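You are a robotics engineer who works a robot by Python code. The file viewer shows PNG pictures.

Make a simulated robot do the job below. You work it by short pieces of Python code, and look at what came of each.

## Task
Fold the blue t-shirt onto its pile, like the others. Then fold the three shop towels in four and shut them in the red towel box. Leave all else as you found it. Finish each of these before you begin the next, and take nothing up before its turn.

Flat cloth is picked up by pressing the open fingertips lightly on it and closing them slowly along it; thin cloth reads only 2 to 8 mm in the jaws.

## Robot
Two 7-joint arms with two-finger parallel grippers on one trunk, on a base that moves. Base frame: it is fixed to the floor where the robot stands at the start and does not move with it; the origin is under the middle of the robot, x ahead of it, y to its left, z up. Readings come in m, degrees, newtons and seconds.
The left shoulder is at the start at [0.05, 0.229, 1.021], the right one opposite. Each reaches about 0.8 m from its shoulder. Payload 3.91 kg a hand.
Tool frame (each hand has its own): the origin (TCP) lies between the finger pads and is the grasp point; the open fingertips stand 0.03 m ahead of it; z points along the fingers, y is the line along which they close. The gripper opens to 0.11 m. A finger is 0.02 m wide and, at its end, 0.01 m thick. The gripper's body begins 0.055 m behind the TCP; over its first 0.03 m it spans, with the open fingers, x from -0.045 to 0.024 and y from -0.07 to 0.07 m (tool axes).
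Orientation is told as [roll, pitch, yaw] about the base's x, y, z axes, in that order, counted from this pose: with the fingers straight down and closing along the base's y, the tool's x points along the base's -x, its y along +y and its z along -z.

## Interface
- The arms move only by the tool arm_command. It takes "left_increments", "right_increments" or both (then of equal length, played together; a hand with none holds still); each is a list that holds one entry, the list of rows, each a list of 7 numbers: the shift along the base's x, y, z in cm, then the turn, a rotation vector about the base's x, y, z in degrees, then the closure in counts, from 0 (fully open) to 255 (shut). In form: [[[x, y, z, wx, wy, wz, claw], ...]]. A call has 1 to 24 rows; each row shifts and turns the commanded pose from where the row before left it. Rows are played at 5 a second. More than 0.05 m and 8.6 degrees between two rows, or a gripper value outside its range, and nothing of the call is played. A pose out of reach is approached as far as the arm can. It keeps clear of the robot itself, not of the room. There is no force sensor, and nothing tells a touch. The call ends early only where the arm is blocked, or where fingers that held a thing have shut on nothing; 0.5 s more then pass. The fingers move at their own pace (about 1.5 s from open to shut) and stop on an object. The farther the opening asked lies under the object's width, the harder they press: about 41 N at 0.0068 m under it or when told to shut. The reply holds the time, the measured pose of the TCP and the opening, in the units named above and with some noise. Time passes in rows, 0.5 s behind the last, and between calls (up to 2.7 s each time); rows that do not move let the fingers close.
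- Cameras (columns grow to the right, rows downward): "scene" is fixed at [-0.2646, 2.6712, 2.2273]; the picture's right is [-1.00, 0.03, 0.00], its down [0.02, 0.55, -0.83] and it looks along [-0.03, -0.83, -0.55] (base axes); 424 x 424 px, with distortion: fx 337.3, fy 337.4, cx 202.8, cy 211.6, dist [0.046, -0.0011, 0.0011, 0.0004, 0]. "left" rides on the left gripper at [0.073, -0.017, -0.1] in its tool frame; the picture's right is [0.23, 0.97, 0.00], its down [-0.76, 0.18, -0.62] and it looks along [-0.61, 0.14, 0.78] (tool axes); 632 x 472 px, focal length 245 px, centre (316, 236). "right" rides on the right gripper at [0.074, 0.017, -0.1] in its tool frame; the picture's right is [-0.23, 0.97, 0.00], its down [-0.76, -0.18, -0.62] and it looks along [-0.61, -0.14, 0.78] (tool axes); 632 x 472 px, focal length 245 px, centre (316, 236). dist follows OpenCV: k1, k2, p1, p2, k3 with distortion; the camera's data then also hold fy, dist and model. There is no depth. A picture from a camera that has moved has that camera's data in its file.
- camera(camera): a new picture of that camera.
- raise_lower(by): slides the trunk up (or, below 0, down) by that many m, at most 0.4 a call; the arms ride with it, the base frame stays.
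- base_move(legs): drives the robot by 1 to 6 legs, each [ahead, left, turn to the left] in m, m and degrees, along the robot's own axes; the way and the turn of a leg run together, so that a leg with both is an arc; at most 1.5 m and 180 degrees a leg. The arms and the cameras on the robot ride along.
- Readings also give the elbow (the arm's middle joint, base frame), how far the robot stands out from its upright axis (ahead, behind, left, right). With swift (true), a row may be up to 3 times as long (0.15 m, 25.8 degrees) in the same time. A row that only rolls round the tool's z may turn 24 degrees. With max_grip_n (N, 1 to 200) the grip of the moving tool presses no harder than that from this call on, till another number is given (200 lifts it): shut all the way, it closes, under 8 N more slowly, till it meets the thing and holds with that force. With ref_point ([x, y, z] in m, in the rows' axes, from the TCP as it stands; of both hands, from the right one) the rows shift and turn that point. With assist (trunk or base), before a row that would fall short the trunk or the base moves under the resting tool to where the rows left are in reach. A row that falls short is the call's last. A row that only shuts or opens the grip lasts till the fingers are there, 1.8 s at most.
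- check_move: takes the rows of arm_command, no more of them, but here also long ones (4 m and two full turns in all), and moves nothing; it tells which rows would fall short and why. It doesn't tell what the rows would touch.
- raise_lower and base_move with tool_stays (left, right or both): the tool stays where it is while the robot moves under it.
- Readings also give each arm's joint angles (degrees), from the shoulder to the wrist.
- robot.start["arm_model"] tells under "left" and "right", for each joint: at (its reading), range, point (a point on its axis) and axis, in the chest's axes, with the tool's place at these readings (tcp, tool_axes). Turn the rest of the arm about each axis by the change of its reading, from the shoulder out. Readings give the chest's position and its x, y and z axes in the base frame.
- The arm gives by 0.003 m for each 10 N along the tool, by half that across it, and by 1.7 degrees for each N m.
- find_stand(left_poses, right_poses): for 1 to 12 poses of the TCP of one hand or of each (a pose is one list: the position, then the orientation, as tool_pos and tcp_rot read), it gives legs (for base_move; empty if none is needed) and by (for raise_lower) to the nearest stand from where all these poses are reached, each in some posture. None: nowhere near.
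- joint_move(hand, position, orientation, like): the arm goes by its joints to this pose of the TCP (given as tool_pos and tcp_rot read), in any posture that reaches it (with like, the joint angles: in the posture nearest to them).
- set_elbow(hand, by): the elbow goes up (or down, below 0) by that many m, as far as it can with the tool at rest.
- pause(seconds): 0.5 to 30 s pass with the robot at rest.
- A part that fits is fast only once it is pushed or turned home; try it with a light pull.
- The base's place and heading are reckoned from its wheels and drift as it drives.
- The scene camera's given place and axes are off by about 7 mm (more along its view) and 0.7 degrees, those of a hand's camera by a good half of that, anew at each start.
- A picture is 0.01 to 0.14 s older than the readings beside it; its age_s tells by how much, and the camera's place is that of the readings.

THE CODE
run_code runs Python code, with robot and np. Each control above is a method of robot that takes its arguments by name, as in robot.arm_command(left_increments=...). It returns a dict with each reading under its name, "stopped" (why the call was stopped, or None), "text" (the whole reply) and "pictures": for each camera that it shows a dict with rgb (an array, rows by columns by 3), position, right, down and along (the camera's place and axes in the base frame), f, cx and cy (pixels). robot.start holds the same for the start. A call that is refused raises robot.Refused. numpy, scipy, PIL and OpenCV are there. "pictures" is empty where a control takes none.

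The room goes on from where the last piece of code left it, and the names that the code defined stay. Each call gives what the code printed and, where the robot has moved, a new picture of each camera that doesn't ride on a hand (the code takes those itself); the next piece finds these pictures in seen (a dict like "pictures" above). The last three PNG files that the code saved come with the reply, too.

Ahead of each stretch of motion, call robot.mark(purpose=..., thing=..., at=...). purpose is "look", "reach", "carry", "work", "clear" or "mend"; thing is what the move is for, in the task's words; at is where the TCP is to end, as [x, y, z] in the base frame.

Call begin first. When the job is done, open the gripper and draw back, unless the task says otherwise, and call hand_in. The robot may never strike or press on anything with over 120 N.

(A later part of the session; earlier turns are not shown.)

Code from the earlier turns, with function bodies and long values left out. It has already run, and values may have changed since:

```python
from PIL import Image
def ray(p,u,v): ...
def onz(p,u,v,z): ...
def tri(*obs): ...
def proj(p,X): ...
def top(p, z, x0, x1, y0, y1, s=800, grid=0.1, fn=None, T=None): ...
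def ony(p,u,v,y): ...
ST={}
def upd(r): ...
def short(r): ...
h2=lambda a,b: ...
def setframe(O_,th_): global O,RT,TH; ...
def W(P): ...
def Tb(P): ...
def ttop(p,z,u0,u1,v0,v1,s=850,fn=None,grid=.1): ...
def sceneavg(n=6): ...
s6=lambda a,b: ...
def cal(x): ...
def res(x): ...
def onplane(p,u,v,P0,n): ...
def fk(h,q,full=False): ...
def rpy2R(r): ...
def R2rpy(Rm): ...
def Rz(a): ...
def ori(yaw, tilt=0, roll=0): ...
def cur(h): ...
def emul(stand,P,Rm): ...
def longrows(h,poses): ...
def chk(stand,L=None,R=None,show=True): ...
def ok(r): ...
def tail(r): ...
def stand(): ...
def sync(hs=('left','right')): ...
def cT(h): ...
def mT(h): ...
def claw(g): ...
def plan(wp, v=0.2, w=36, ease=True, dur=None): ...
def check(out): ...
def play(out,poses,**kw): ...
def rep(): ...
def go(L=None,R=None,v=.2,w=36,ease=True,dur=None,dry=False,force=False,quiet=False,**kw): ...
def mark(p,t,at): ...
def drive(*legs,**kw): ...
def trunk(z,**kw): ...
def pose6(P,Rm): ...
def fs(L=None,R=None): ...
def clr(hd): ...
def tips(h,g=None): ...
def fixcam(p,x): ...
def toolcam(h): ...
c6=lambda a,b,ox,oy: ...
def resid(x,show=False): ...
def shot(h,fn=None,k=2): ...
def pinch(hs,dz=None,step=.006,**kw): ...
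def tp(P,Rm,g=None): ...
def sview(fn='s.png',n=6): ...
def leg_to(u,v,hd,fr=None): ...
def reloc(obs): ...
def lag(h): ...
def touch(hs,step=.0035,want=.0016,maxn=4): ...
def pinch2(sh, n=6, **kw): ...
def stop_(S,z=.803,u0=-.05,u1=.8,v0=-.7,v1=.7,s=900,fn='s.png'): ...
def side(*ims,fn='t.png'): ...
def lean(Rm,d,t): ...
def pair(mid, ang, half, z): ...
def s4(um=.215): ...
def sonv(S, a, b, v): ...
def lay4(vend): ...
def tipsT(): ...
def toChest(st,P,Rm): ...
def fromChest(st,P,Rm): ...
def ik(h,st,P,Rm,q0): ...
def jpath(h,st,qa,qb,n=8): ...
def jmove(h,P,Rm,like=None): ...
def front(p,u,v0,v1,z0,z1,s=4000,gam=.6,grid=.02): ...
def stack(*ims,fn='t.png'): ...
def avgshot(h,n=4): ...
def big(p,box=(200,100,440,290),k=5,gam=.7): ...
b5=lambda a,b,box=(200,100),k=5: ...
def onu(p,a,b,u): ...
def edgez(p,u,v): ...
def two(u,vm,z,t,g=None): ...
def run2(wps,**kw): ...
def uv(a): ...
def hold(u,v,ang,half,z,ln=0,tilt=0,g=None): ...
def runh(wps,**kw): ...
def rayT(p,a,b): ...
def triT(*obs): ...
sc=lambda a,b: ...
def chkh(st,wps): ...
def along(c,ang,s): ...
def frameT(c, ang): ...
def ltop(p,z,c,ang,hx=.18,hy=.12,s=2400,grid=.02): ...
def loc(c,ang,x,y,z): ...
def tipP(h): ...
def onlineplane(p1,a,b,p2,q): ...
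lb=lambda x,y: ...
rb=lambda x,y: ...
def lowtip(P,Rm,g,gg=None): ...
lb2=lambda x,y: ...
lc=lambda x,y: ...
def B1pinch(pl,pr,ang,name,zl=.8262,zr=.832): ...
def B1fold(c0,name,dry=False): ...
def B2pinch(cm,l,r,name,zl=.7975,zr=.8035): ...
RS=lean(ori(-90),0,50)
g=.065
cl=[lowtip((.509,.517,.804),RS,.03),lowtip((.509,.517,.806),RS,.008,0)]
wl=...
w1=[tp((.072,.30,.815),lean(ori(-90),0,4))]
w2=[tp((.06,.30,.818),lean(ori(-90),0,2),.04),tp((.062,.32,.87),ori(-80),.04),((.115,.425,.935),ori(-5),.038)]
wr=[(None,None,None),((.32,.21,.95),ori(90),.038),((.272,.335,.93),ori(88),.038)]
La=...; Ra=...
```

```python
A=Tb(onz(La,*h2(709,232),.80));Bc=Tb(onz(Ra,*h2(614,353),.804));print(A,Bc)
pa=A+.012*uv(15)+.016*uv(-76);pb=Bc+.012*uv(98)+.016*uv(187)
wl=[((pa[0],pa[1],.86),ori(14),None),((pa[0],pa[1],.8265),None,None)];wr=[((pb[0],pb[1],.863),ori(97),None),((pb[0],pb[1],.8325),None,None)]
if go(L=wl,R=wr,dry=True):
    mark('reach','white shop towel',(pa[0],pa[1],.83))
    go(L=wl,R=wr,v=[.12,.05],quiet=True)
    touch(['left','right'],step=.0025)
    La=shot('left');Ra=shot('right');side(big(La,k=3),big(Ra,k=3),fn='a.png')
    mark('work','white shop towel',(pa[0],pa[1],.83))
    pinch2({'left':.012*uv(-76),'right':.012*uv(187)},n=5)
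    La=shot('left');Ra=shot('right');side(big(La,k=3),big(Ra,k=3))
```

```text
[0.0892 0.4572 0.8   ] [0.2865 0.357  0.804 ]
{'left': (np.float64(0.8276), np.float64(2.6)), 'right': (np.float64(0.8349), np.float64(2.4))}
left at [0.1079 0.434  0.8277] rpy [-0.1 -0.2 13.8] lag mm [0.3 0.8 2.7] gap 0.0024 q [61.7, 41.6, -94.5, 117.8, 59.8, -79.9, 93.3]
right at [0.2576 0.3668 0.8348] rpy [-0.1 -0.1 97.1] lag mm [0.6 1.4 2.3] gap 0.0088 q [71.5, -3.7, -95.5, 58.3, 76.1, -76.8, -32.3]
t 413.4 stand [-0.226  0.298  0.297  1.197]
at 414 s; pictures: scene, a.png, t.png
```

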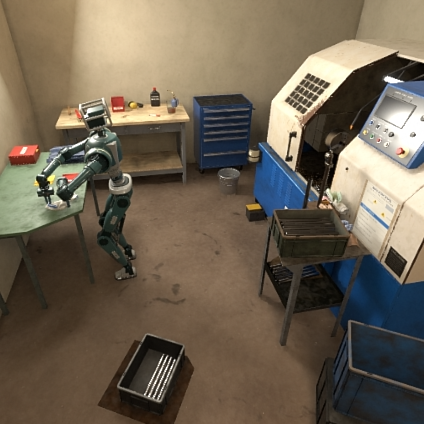

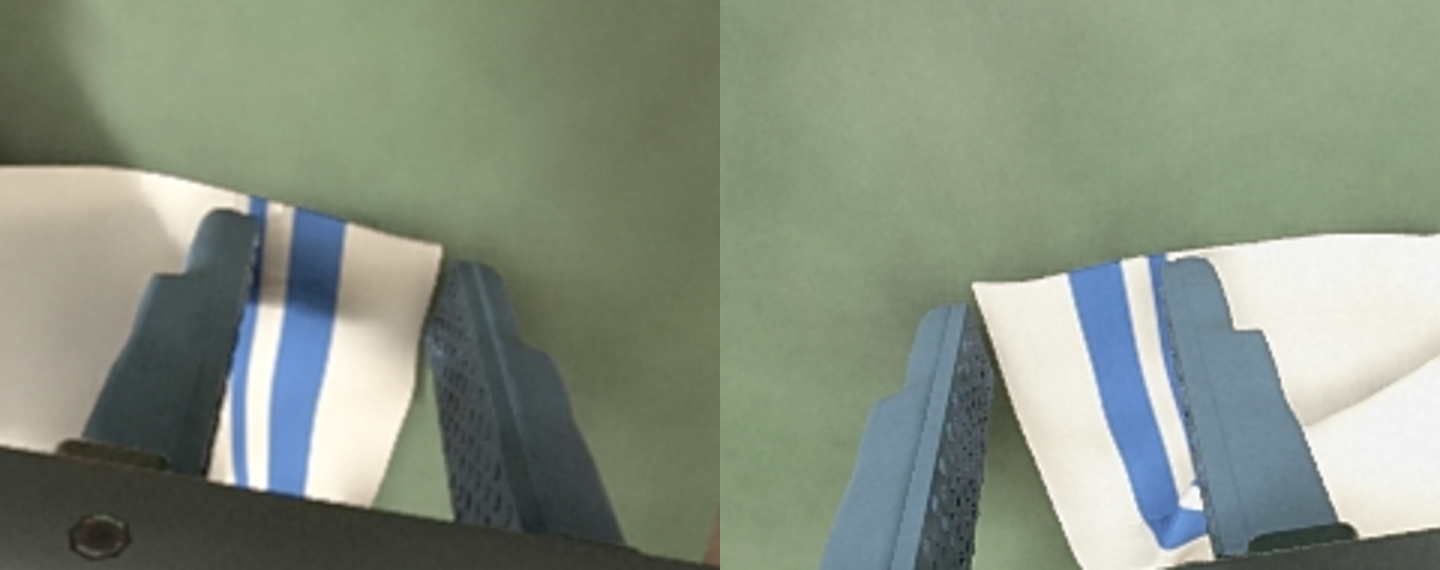

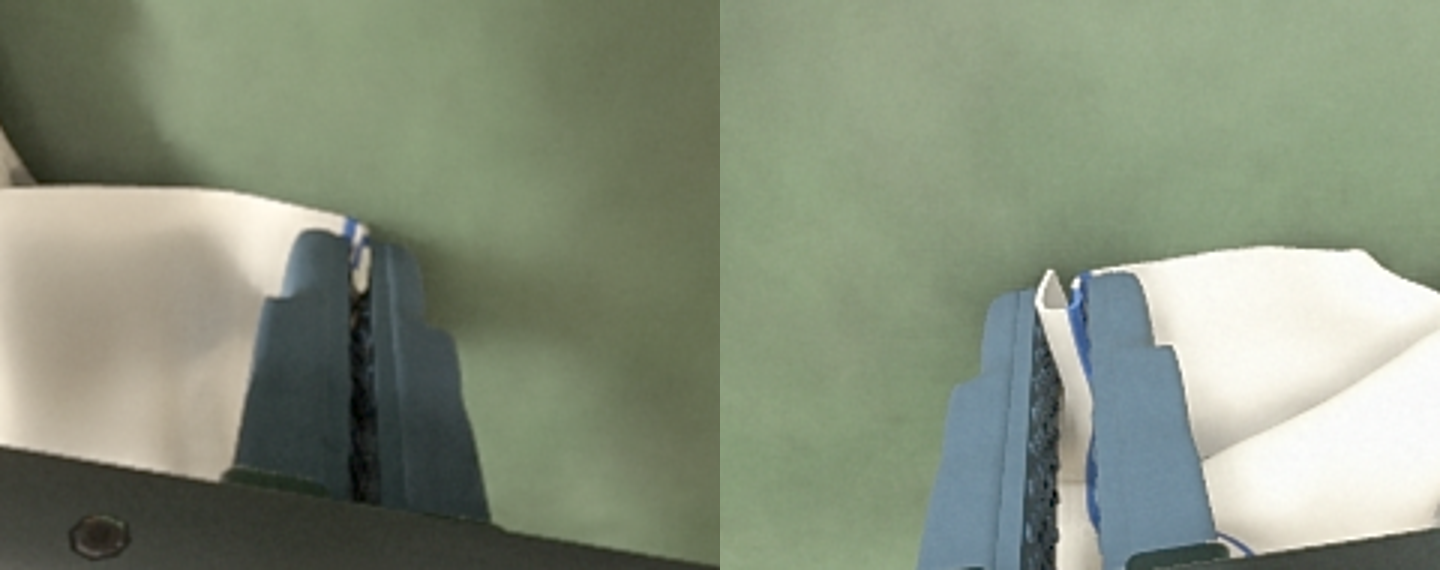

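```python
vm=.27
wps=[(.185,.395,150,.095,.89),(.22,.35,128,.118,1.04,4),(.30,.30,105,.127,1.13,8),(.385,vm,90,.13,1.14,12)]
w=[hold(*x) for x in wps]
wl=[(w[0][0][0],ori(-12),None)]+[x[0] for x in w[1:]]
wr=[(w[0][1][0],ori(110),None),(w[1][1][0],lean(ori(112),38,4),None)]+[x[1] for x in w[2:]]
if go(L=wl,R=wr,v=.22,w=42,dry=True):
    mark('work','white shop towel',tuple(wl[-1][0]))
    go(L=wl,R=wr,v=.22,w=42)
    La=shot('left');Ra=shot('right');side(Image.fromarray(La['rgb']),Image.fromarray(Ra['rgb']),fn='a.png');S1=sview()
```

```text
left at [0.3789 0.401  1.1695] rpy [ 12.   -0.1 -89.9] lag mm [0.2 1.  0.2] gap 0.0024 q [104.6, 14.5, -84.9, 57.1, 89.1, -96.2, -47.5]
right at [0.3793 0.1409 1.1739] rpy [-11.8   0.   90.1] lag mm [0.5 0.9 0.6] gap 0.0088 q [103.0, 22.6, -81.0, 61.3, 86.3, -98.9, -51.3]
t 417.0 stand [-0.226  0.298  0.297  1.197]
at 419 s; pictures: scene, a.png, s.png
```

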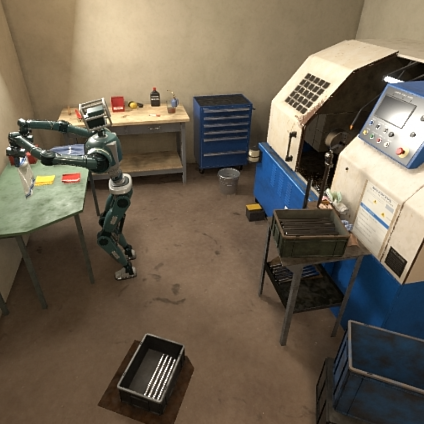

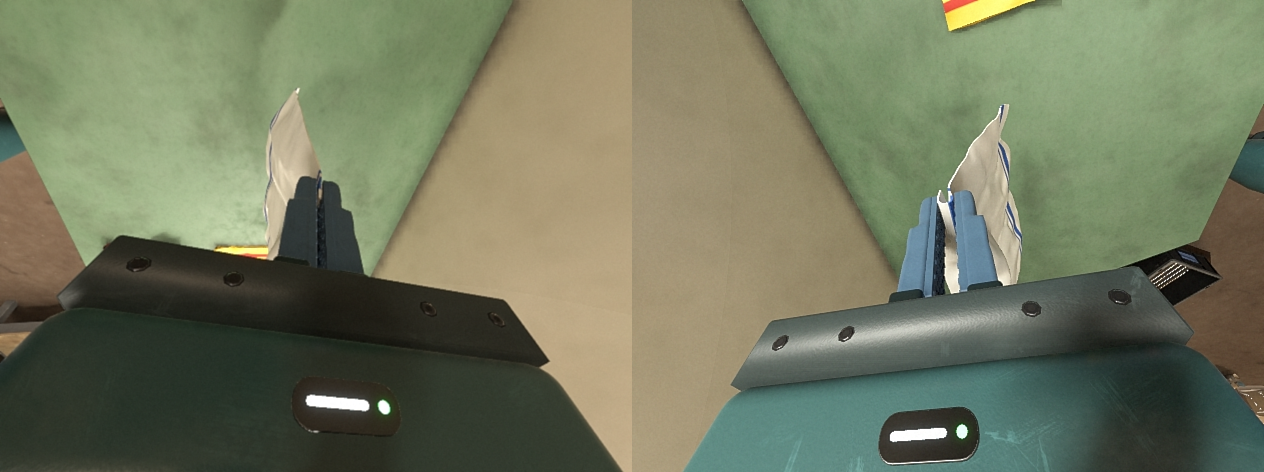

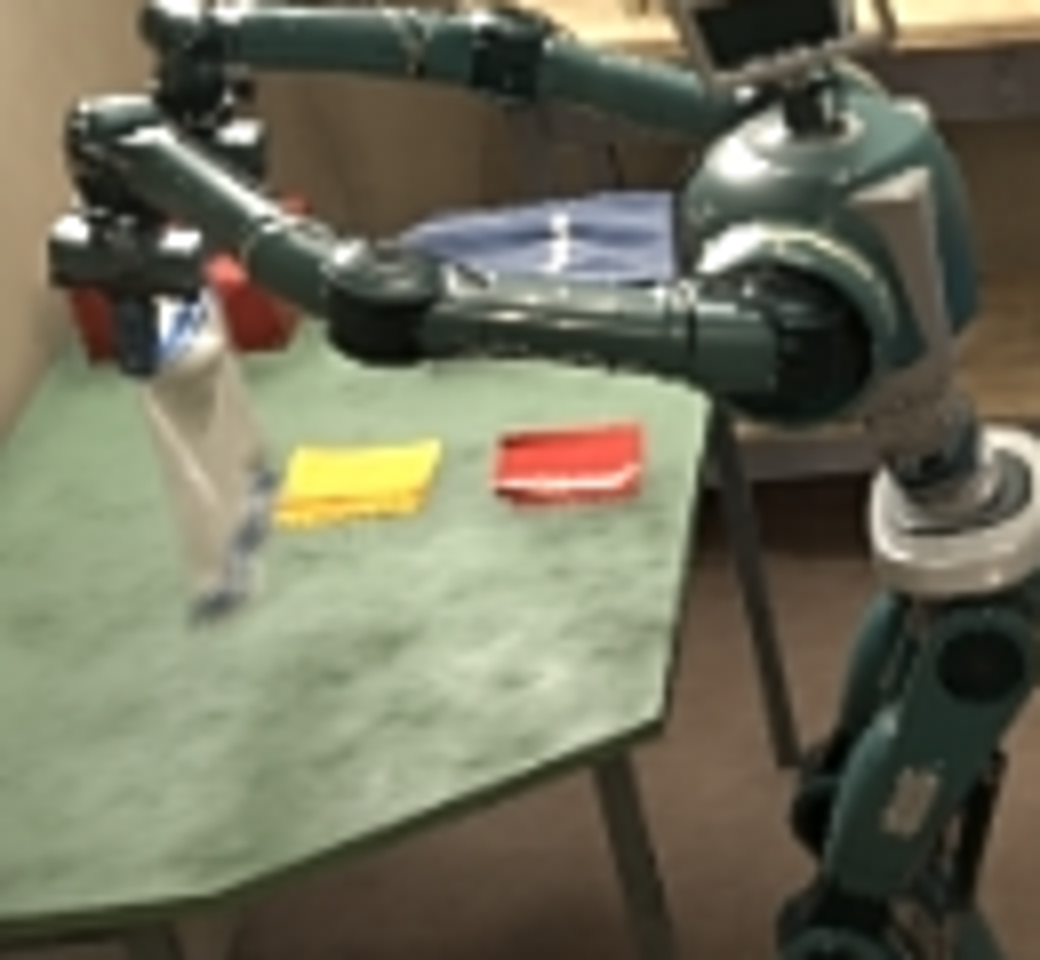

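```python
hf=.133
wps=[(.425,vm,90,hf,1.10,16),(.385,vm,90,hf,1.05,14),(.25,vm,90,hf,.932,12),(.135,vm,90,hf,.833,10),(.09,vm,90,hf,.807,8)]
w2=[(.074,vm,90,hf,.806,3,0,.036),(.047,vm,90,hf,.807,-3,0,.04),(.044,vm,90,hf,.845,-3,0,.042),(.203,vm,90,.135,.90,0,0,.042)]
if runh(wps+w2,dry=True):
    mark('work','white shop towel',(.085,vm+hf,.837))
    runh(wps,v=.17,w=40)
    La=shot('left');Ra=shot('right');side(Image.fromarray(La['rgb']),Image.fromarray(Ra['rgb']),fn='b.png')
    fl=Tb(onz(La,600,200,.8))
```

```text
left at [0.0866 0.4038 0.8368] rpy [  7.8  -0.1 -90.1] lag mm [0.8 0.8 0.1] gap 0.0024 q [71.8, 35.3, -108.8, 124.7, 52.2, -76.5, 7.3]
right at [0.0855 0.1376 0.8406] rpy [-8.   0.  90.2] lag mm [-0.3  0.6 -0.1] gap 0.0088 q [65.5, 49.3, -102.3, 129.6, 49.2, -77.2, -2.4]
t 423.0 stand [-0.226  0.298  0.297  1.197]
at 423 s; pictures: scene, b.png
```

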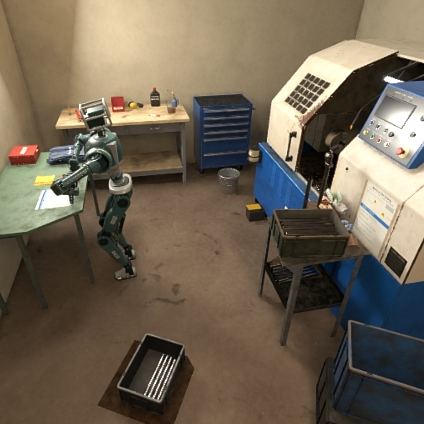

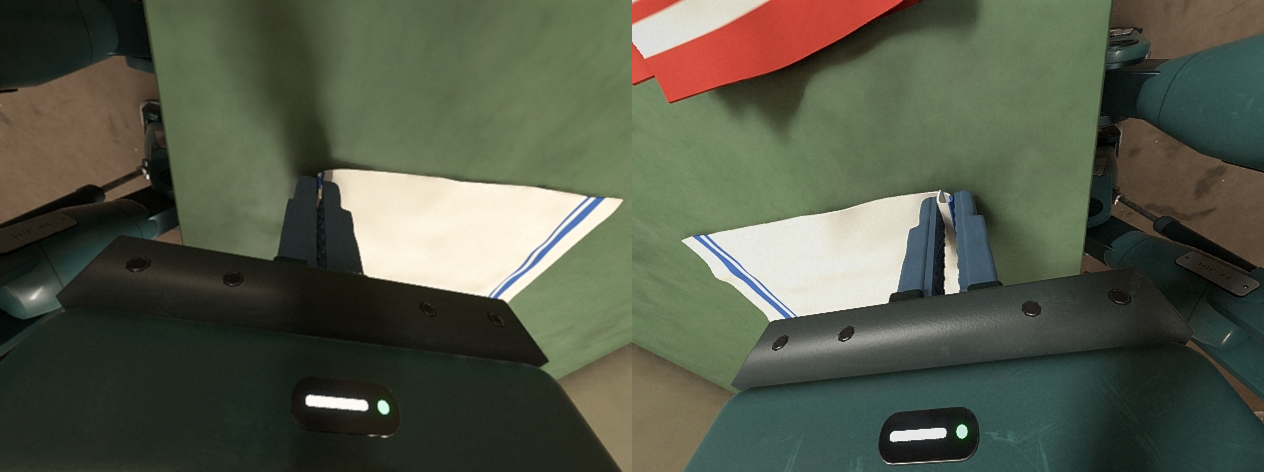

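```python
w2[-1]=(.203,vm+.008,90,.133,.90,0,0,.042)
mark('reach','white shop towel',(.203,.411,.93))
runh(w2,v=.15,dur=[.7,.4,0,0])
La=avgshot('left');Ra=avgshot('right')
side(ttop(La,.80,.0,.42,.08,.48,s=1600,grid=.05),ttop(Ra,.803,.0,.42,.08,.48,s=1600,grid=.05))
side(Image.fromarray(La['rgb']),Image.fromarray(Ra['rgb']),fn='a.png')
```

```text
left at [0.2035 0.4123 0.9296] rpy [ -0.1  -0.1 -89.9] lag mm [ 0.5  1.3 -0.4] gap 0.0415 q [83.1, 34.0, -95.8, 104.3, 82.2, -82.1, -19.1]
right at [0.2032 0.1458 0.9341] rpy [ 0.2  0.  90.2] lag mm [0.2 0.8 0.1] gap 0.0408 q [79.1, 41.7, -90.1, 107.4, 80.3, -85.6, -23.8]
t 426.9 stand [-0.226  0.299  0.297  1.198]
at 427 s; pictures: scene, t.png, a.png
```

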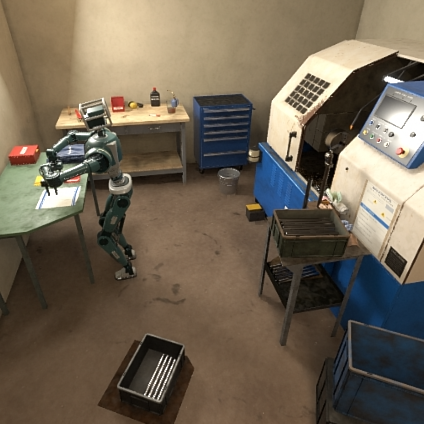

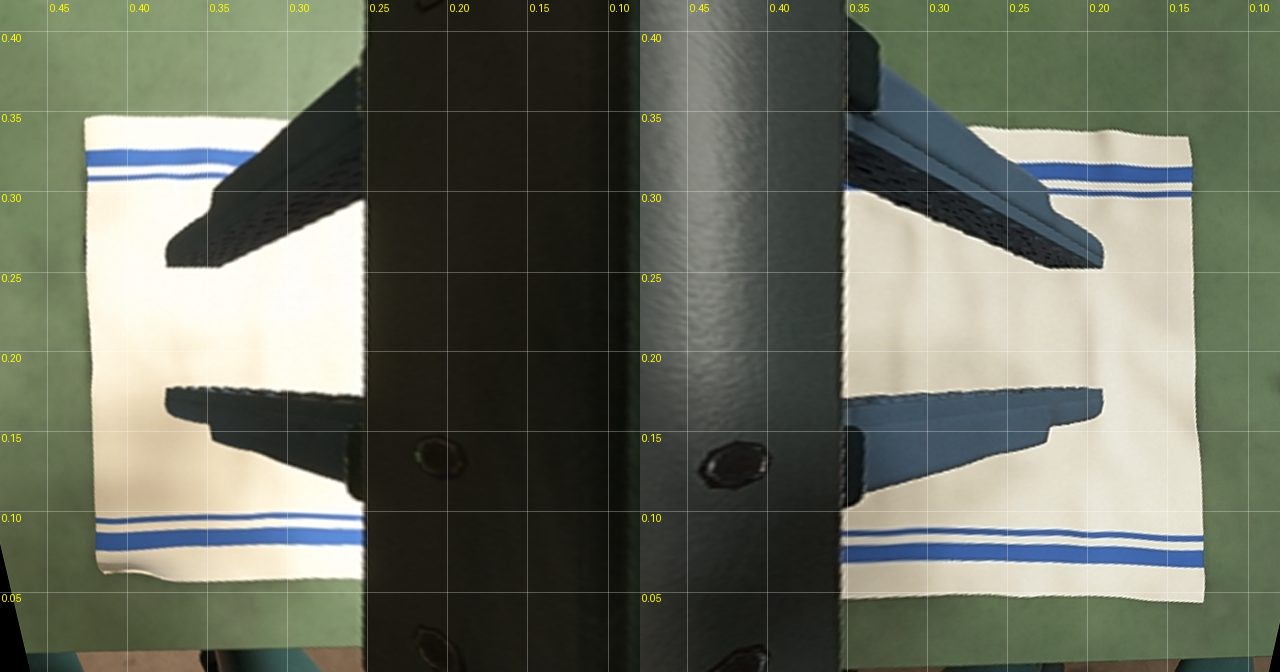

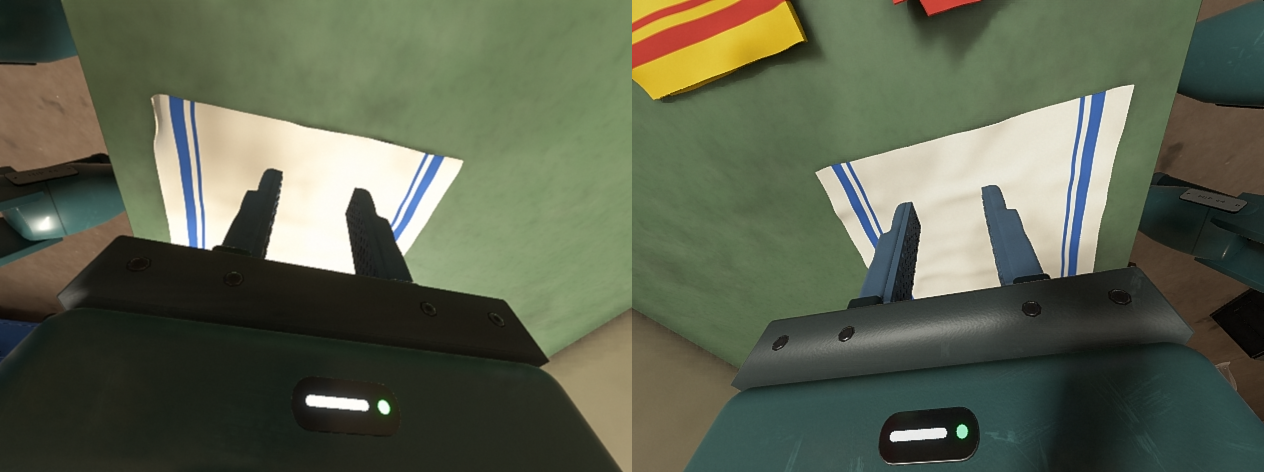

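```python
La,Ra=B1pinch((.202,.411),(.191,.145),90,'white shop towel')
if .002<ST['left_finger_gap']<.009 and .002<ST['right_finger_gap']<.009:
    cm=B1fold((.27,.322),'white shop towel');print(cm)
    La=avgshot('left');Ra=avgshot('right')
    side(ltop(La,.803,cm,45),ltop(Ra,.806,cm,45))
    side(Image.fromarray(La['rgb']),Image.fromarray(Ra['rgb']),fn='a.png')
```

```text
{'left': (np.float64(0.8279), np.float64(1.7)), 'right': (np.float64(0.8343), np.float64(2.3))}
left at [0.2025 0.4115 0.8278] rpy [  0.1   0.  -90.1] lag mm [0.5 0.5 1.6] gap 0.002 q [73.8, 30.7, -102.0, 96.5, 73.0, -71.9, -20.3]
right at [0.1902 0.146  0.8344] rpy [-0.1 -0.1 90.1] lag mm [-0.8  1.   2.4] gap 0.0031 q [69.7, 39.8, -96.5, 102.9, 69.8, -74.9, -23.1]
t 436.0 stand [-0.226  0.299  0.297  1.198]
at 436 s; pictures: scene, a.png
```

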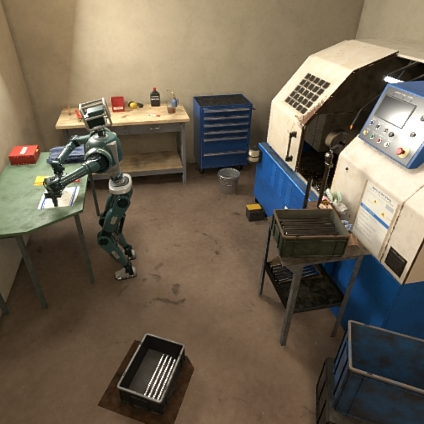

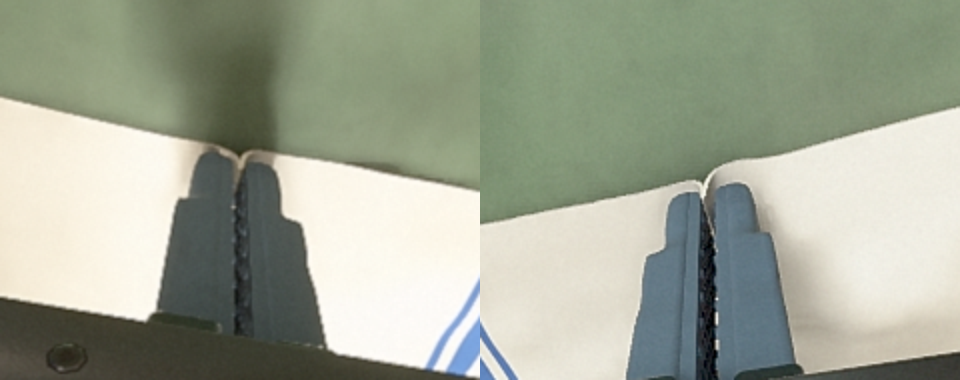

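```python
cm=B1fold((.27,.322),'white shop towel');print(cm)
La=avgshot('left');Ra=avgshot('right')
side(ltop(La,.803,cm,45),ltop(Ra,.806,cm,45))
side(Image.fromarray(La['rgb']),Image.fromarray(Ra['rgb']),fn='a.png')
```

```text
left at [0.0627 0.3049 0.8338] rpy [ 14.7  -0.1 -45.3] lag mm [ 0.5  1.1 -0.2] gap 0.002 q [70.5, 7.5, -109.4, 112.0, 57.1, -91.5, 65.6]
right at [0.2511 0.1149 0.8381] rpy [-14.7  -0.1 134.8] lag mm [-0.8  0.7  0.1] gap 0.0027 q [67.6, 46.9, -92.2, 98.3, 68.9, -59.7, -79.2]
t 442.0 stand [-0.226  0.298  0.297  1.197]
left at [0.2516 0.3042 0.9148] rpy [  -0.1  -10.9 -135.3] lag mm [-0.1  0.4  0.4] gap 0.0422 q [80.0, 13.9, -92.9, 76.0, 92.4, -79.5, -74.3]
right at [0.1553 0.2093 0.9184] rpy [ -0.  -11.3  45.3] lag mm [-0.7  1.3 -0. ] gap 0.0422 q [70.3, 39.4, -87.0, 120.5, 65.5, -80.3, 36.4]
t 446.0 stand [-0.226  0.299  0.297  1.198]
(0.20388551595905782, 0.25588551595905784)
at 446 s; pictures: scene, b.png, t.png, a.png
```

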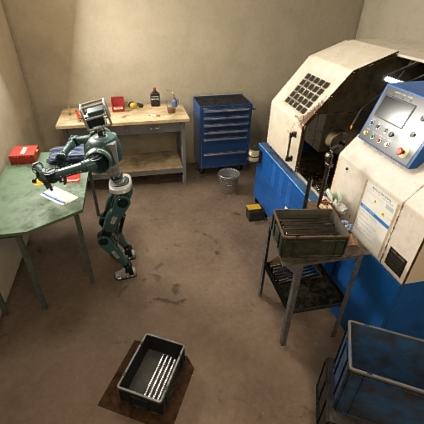

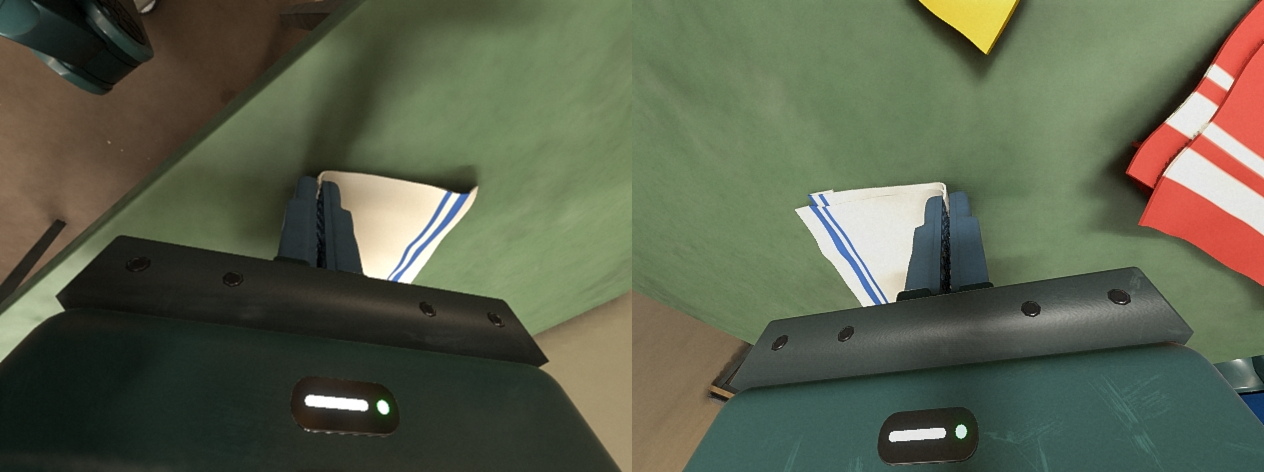

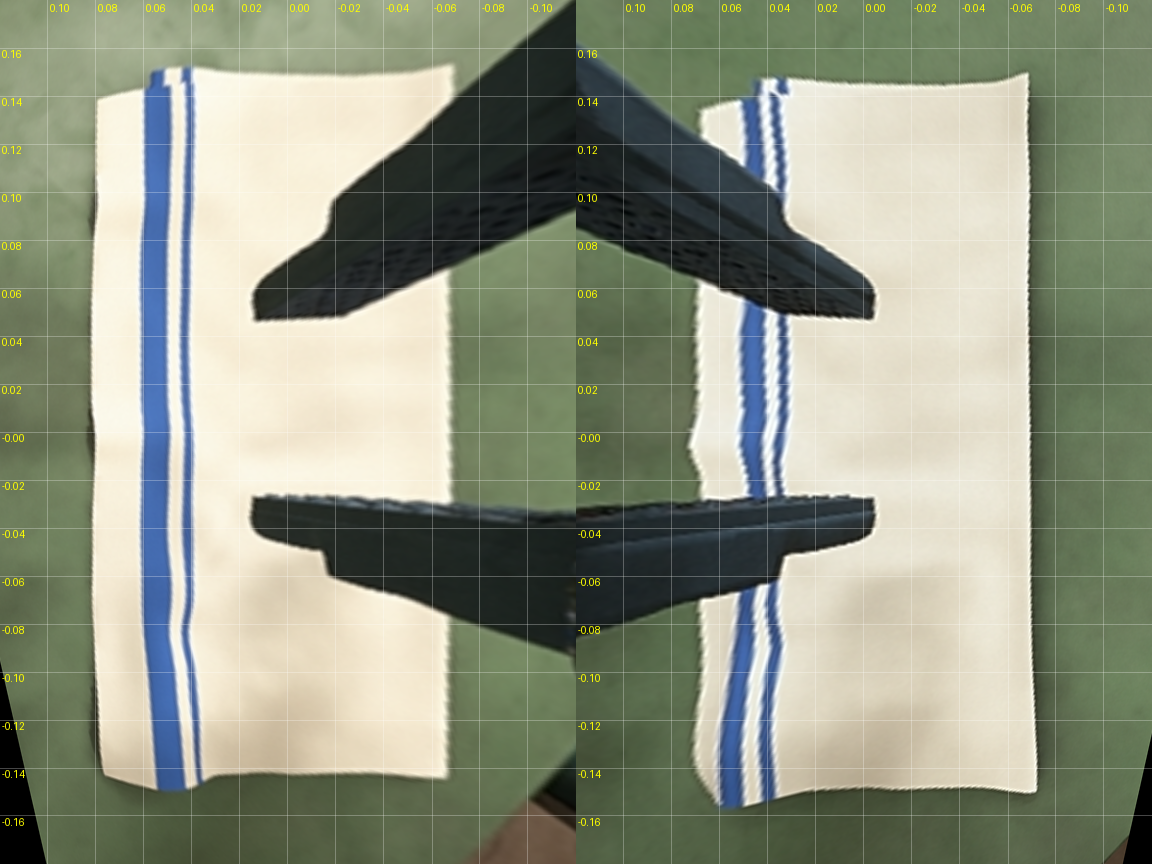

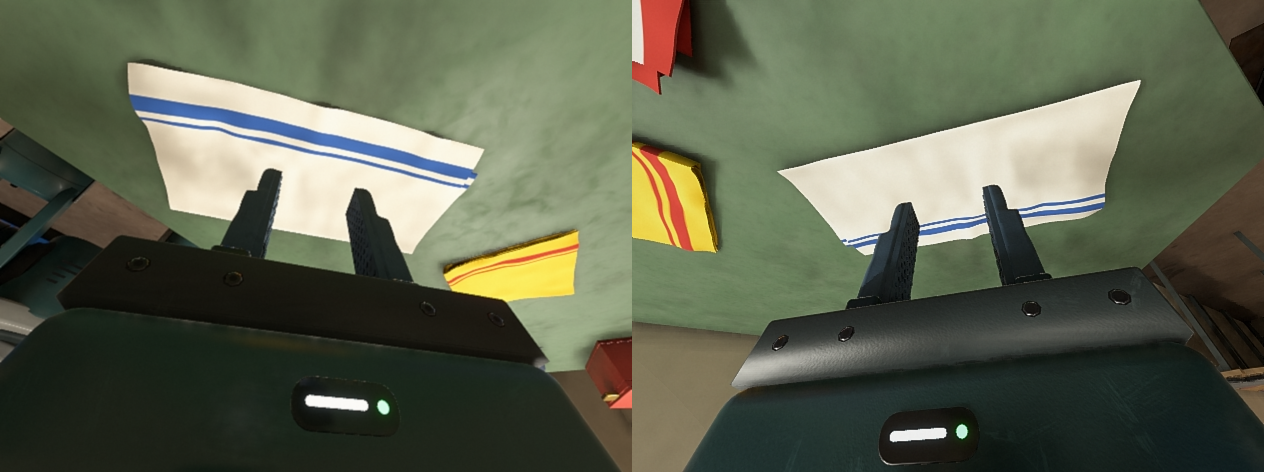

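```python
L5=avgshot('left',8);R5=avgshot('right',8)
side(big(L5,(110,45,310,150),k=7,gam=1.3),fn='a.png')
side(big(L5,(380,110,500,210),k=7,gam=1.3),big(R5,(190,210,270,270),k=7,gam=1.3),fn='b.png')
S1=sceneavg(10);Image.fromarray(S1['rgb']).crop((35,180,85,212)).resize((1250,800),Image.BICUBIC).save('s.png')
```

```text
at 446 s; pictures: a.png, b.png, s.png
```

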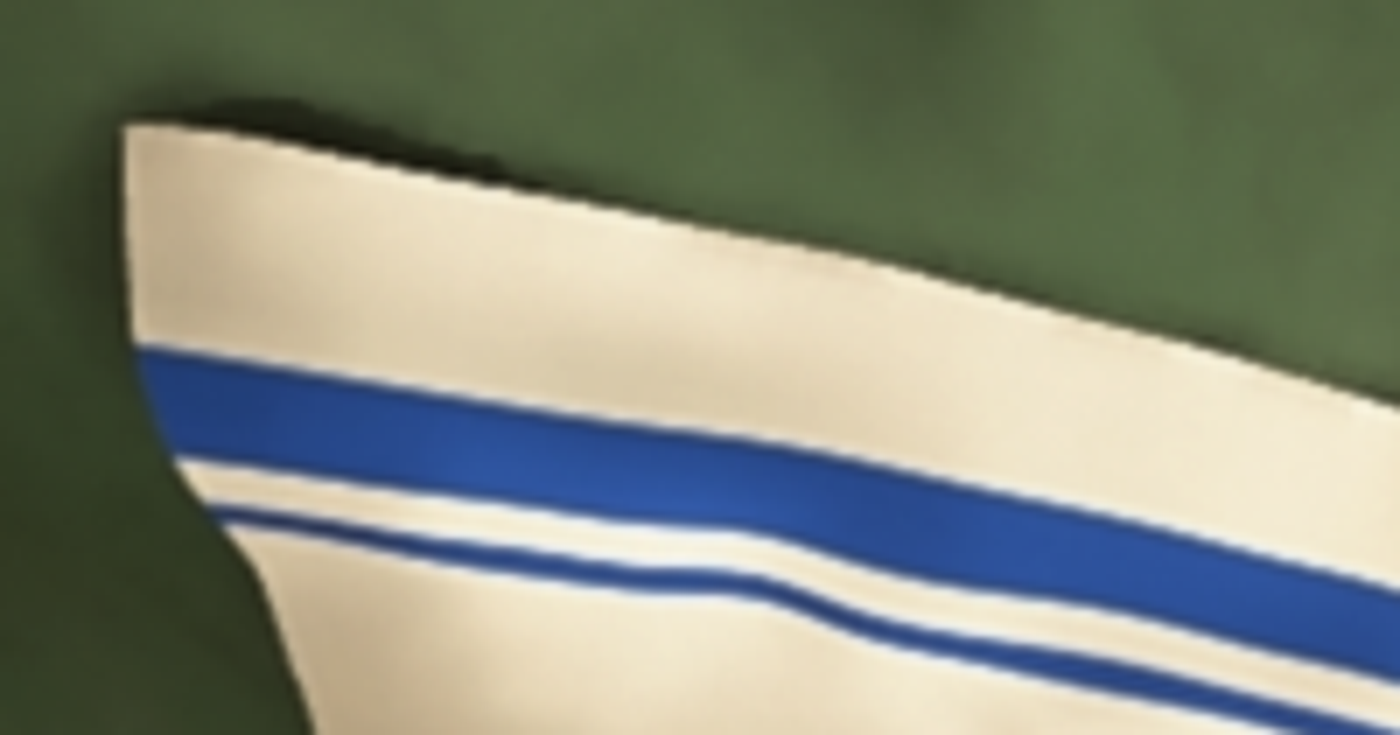

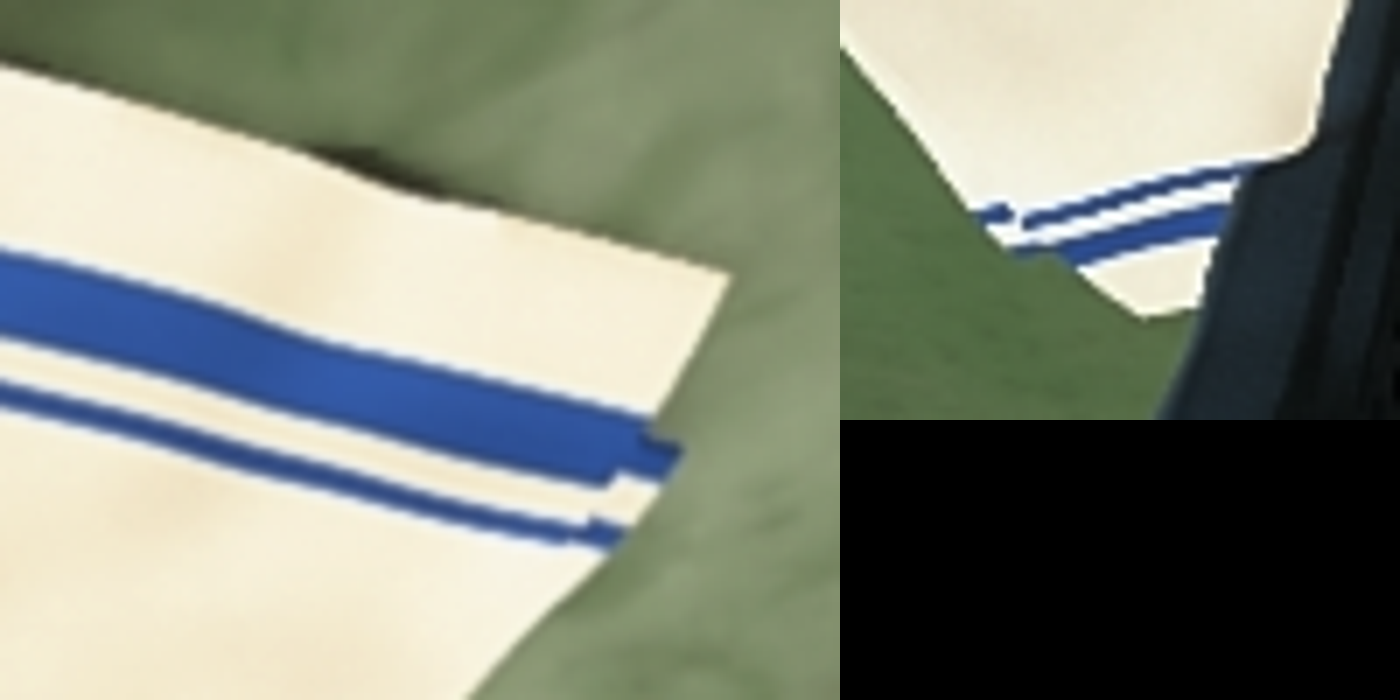

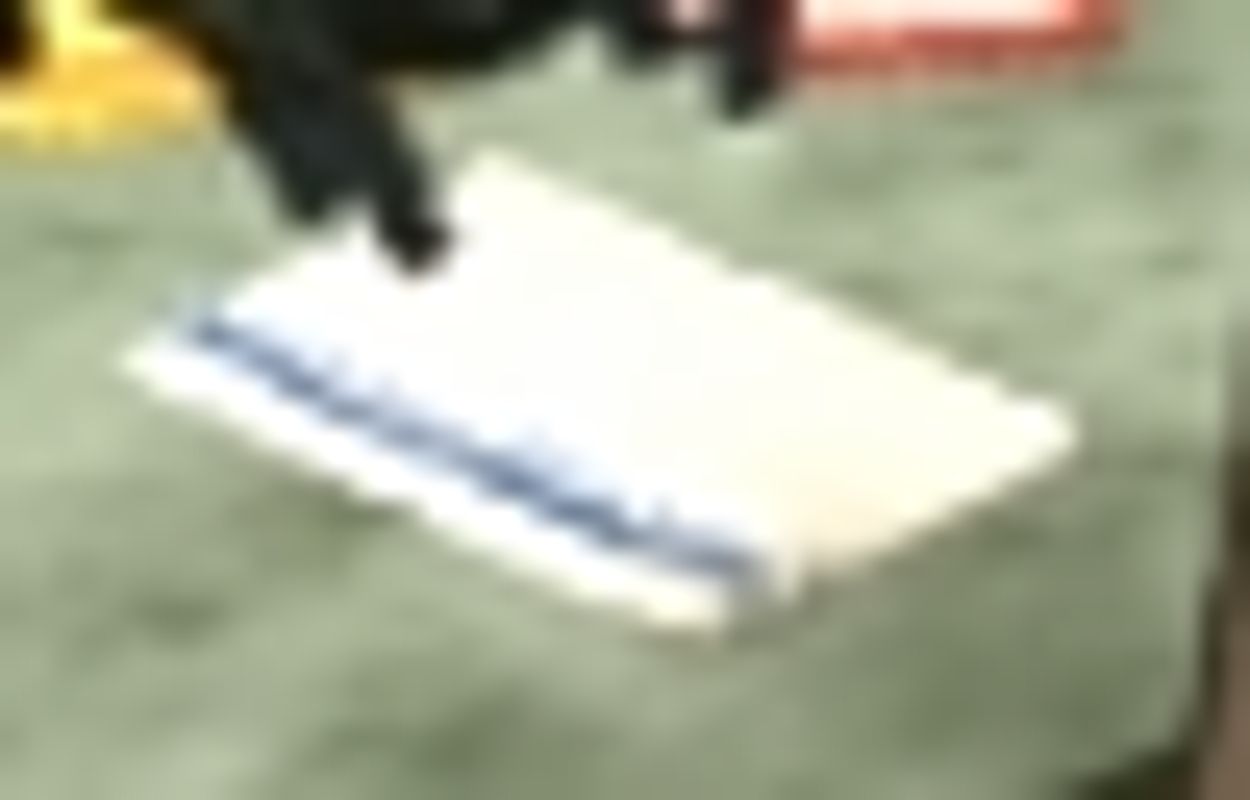

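```python
pl=loc(cm,45,-.130,-.0665+.013,0);pr=loc(cm,45,.132,-.069+.013,0);print(pl,pr)
w0=hold(*along((.27,.322),135,.13),90,.105,.885,0,5,.036)
wl=[w0[0],((pl[0],pl[1],.875),ori(-45),.032),((pl[0],pl[1],.8265),None,None)]
wr=[w0[1],((pr[0],pr[1],.88),ori(135),.032),((pr[0],pr[1],.833),None,None)]
if go(L=wl,R=wr,dry=True):
    mark('mend','white shop towel',(pl[0],pl[1],.83))
    go(L=wl,R=wr,v=[.15,.15,.07],w=42,quiet=True)
    touch(['left','right'],step=.0025)
    La=shot('left');Ra=shot('right');side(big(La,k=3),big(Ra,k=3),fn='a.png')
```

```text
[0.0741 0.31   0.    ] [0.2576 0.1229 0.    ]
{'left': (np.float64(0.8287), np.float64(2.2)), 'right': (np.float64(0.8351), np.float64(2.1))}
at 450 s; pictures: scene, a.png
```

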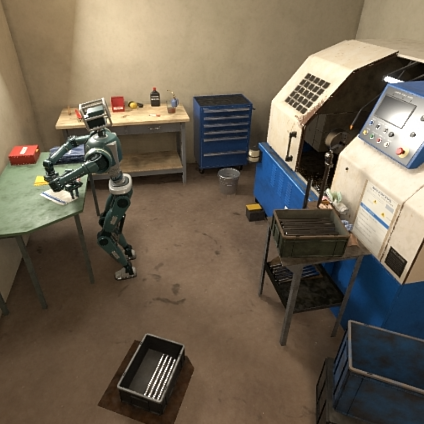

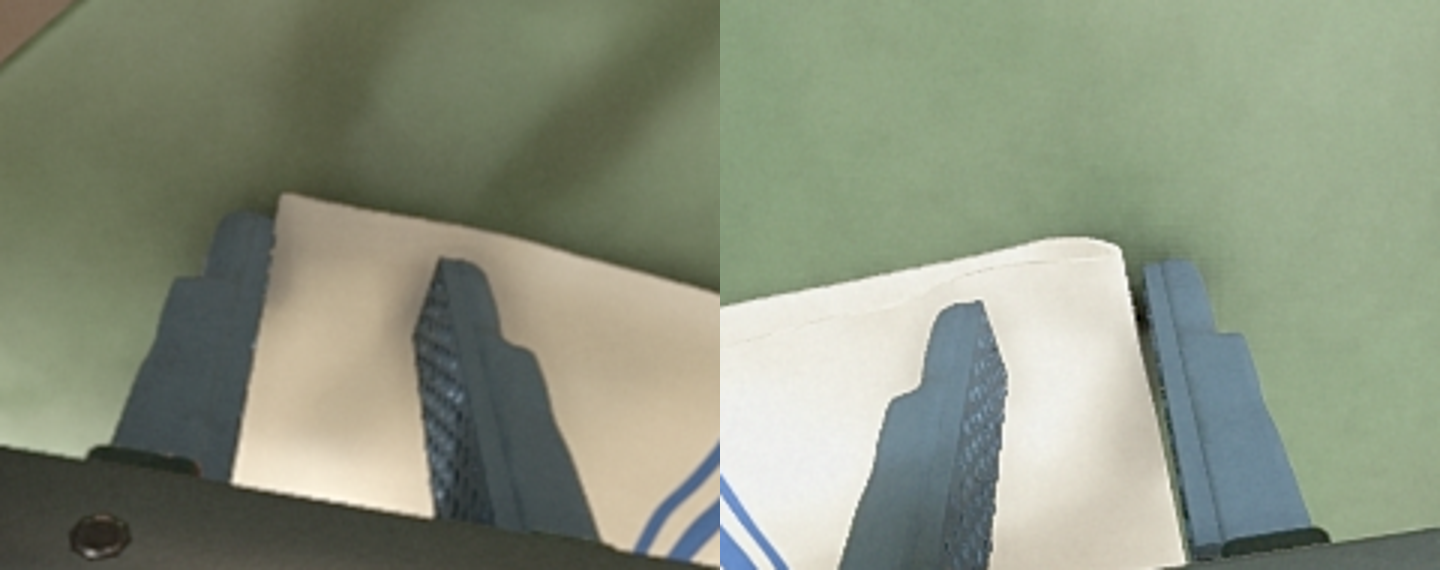

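```python
pinch2({'left':.009*uv(45),'right':.009*uv(45)},n=5)
La=shot('left');Ra=shot('right');side(big(La,k=3),big(Ra,k=3),fn='a.png')
a,b=tipP('left'),tipP('right');HB=np.linalg.norm((a-b)[:2])/2;m=(a+b)/2;print(HB,m)
if min(ST['left_finger_gap'],ST['right_finger_gap'])>.0018:
    runh([(m[0]+.005,m[1]+.008,135,HB,.87),(m[0],m[1]+.012,135,HB+.001,.965)],v=.15)
    La=shot('left');Ra=shot('right');side(big(La,(200,20,440,290),k=3),big(Ra,(200,20,440,290),k=3));S1=sview()
```

```text
left at [0.0803 0.3161 0.829 ] rpy [  0.    0.  -45.2] lag mm [-0.2 -0.3  2.5] gap 0.0054 q [69.4, 18.4, -104.3, 111.1, 63.8, -78.7, 52.3]
right at [0.2626 0.1306 0.8352] rpy [ -0.1   0.2 135.3] lag mm [-1.4  1.3  2.2] gap 0.002 q [71.4, 34.9, -94.2, 85.8, 75.3, -74.3, -81.4]
t 451.3 stand [-0.227  0.298  0.292  1.196]
0.13100596360471534 [0.1722 0.2228 0.7997]
left at [0.0798 0.3287 0.9955] rpy [  0.2   0.  -45.1] lag mm [0.9 0.5 0.5] gap 0.0054 q [86.2, 21.9, -88.9, 123.2, 86.8, -91.9, 55.8]
right at [0.2646 0.1425 0.9992] rpy [  0.1   0.2 134.9] lag mm [-1.   1.   0.2] gap 0.002 q [87.2, 36.8, -87.5, 94.0, 87.6, -91.1, -77.5]
t 453.2 stand [-0.226  0.299  0.297  1.197]
at 455 s; pictures: scene, a.png, t.png, s.png
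```

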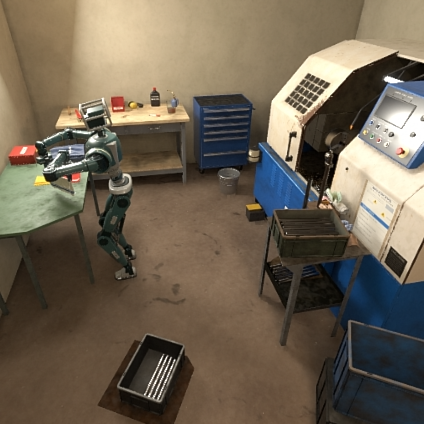

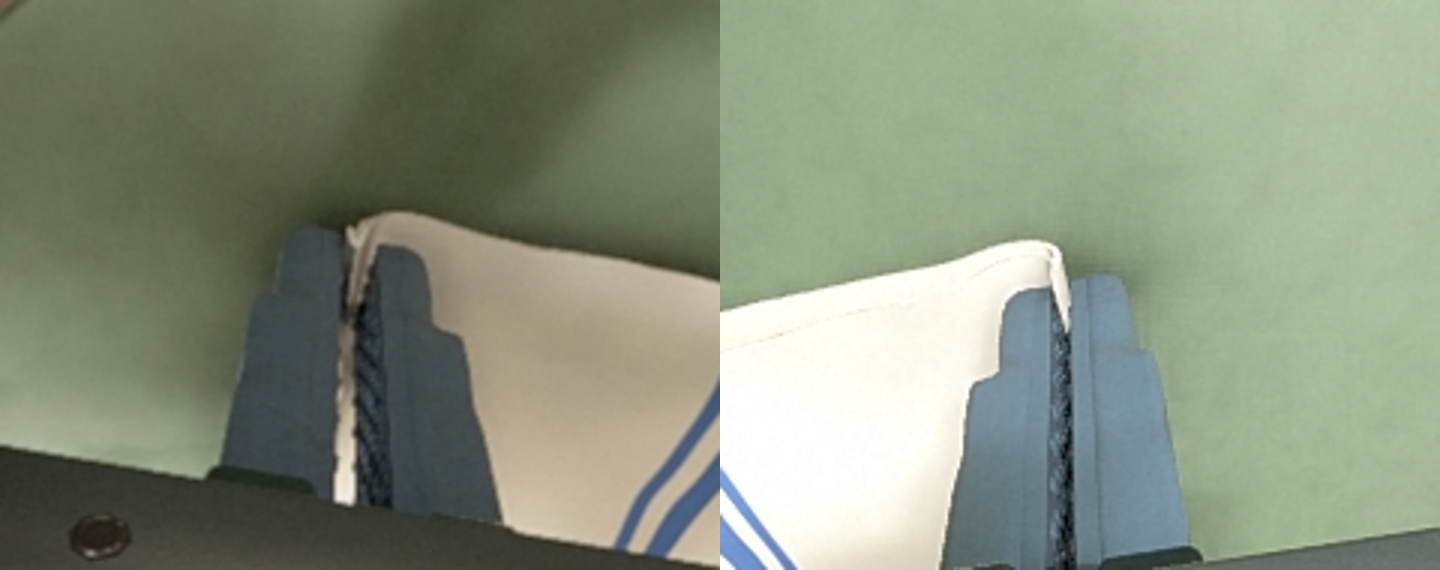

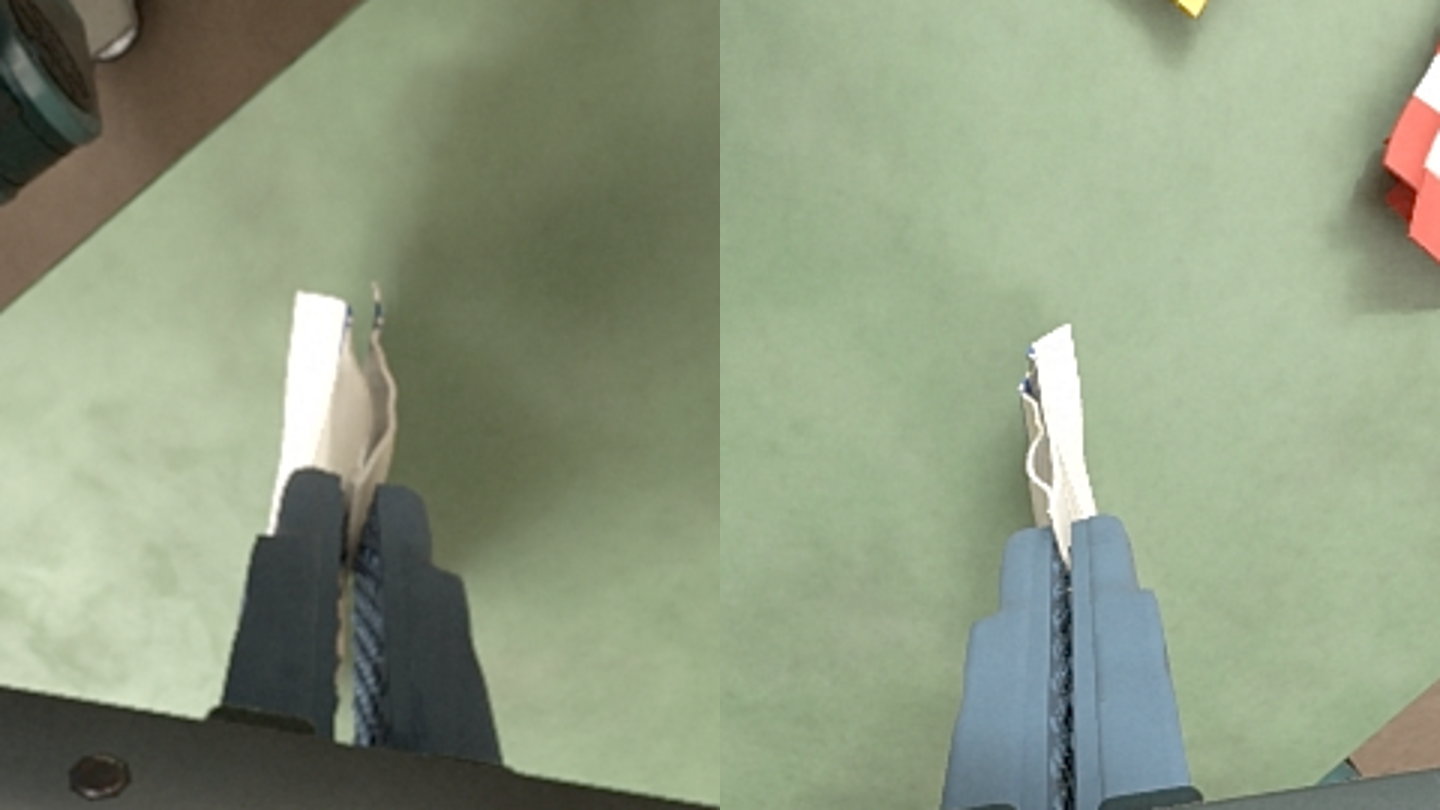

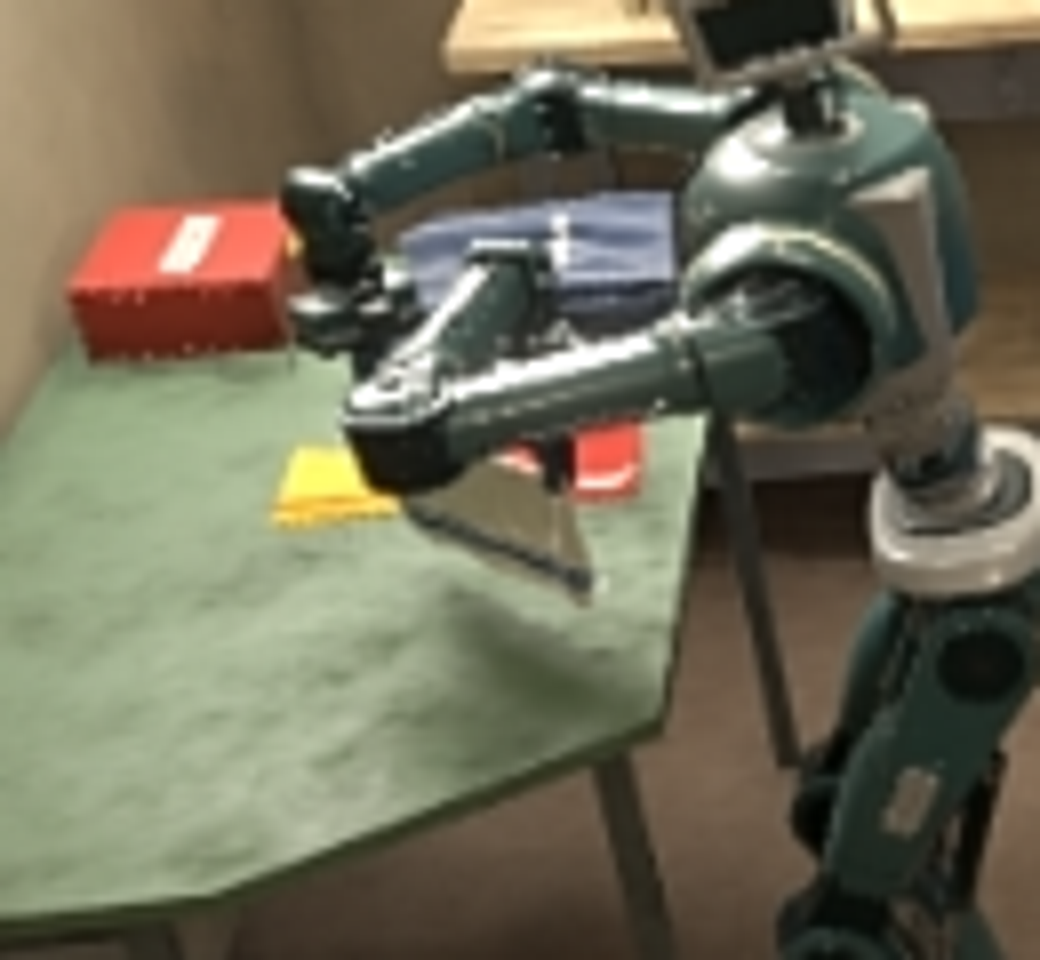

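```python
c1=(.135,.205)
al=lambda s:along(c1,135,-s)
dn=[(*al(-.02),135,HB+.001,.955,0),(*al(.012),135,HB+.001,.926,-4),(*al(.075),135,HB+.001,.868,-8),(*al(.132),135,HB+.001,.82,-10),(*al(.158),135,HB+.001,.805,-10)]
rel=[(*al(.174),135,HB+.001,.807,-6,0,.036),(*al(.198),135,HB+.001,.809,0,0,.04),(*al(.20),135,HB,.845,2,0,.04),(*al(.085),135,.12,.88,0,0,.03)]
if runh(dn+rel,dry=True):
    mark('mend','white shop towel',(*al(.158),.835))
    runh(dn,v=.13,w=40,quiet=True)
    runh(rel,v=.15,dur=[.7,.4,0,0])
    La=avgshot('left');Ra=avgshot('right');cm=al(.10)
    side(ltop(La,.803,cm,45),ltop(Ra,.806,cm,45))
    side(Image.fromarray(La['rgb']),Image.fromarray(Ra['rgb']),fn='a.png')
```

```text
left at [0.1105 0.3517 0.9102] rpy [ -0.1  -0.1 -45.1] lag mm [0.3 1.8 0.2] gap 0.0309 q [78.2, 26.6, -97.1, 117.5, 74.8, -84.0, 47.0]
right at [0.2793 0.1815 0.9143] rpy [ -0.3   0.2 135.1] lag mm [-0.6  1.3  0.3] gap 0.0303 q [79.5, 28.6, -91.6, 85.3, 81.0, -82.4, -77.3]
t 461.4 stand [-0.226  0.299  0.299  1.197]
at 461 s; pictures: scene, t.png, a.png
```

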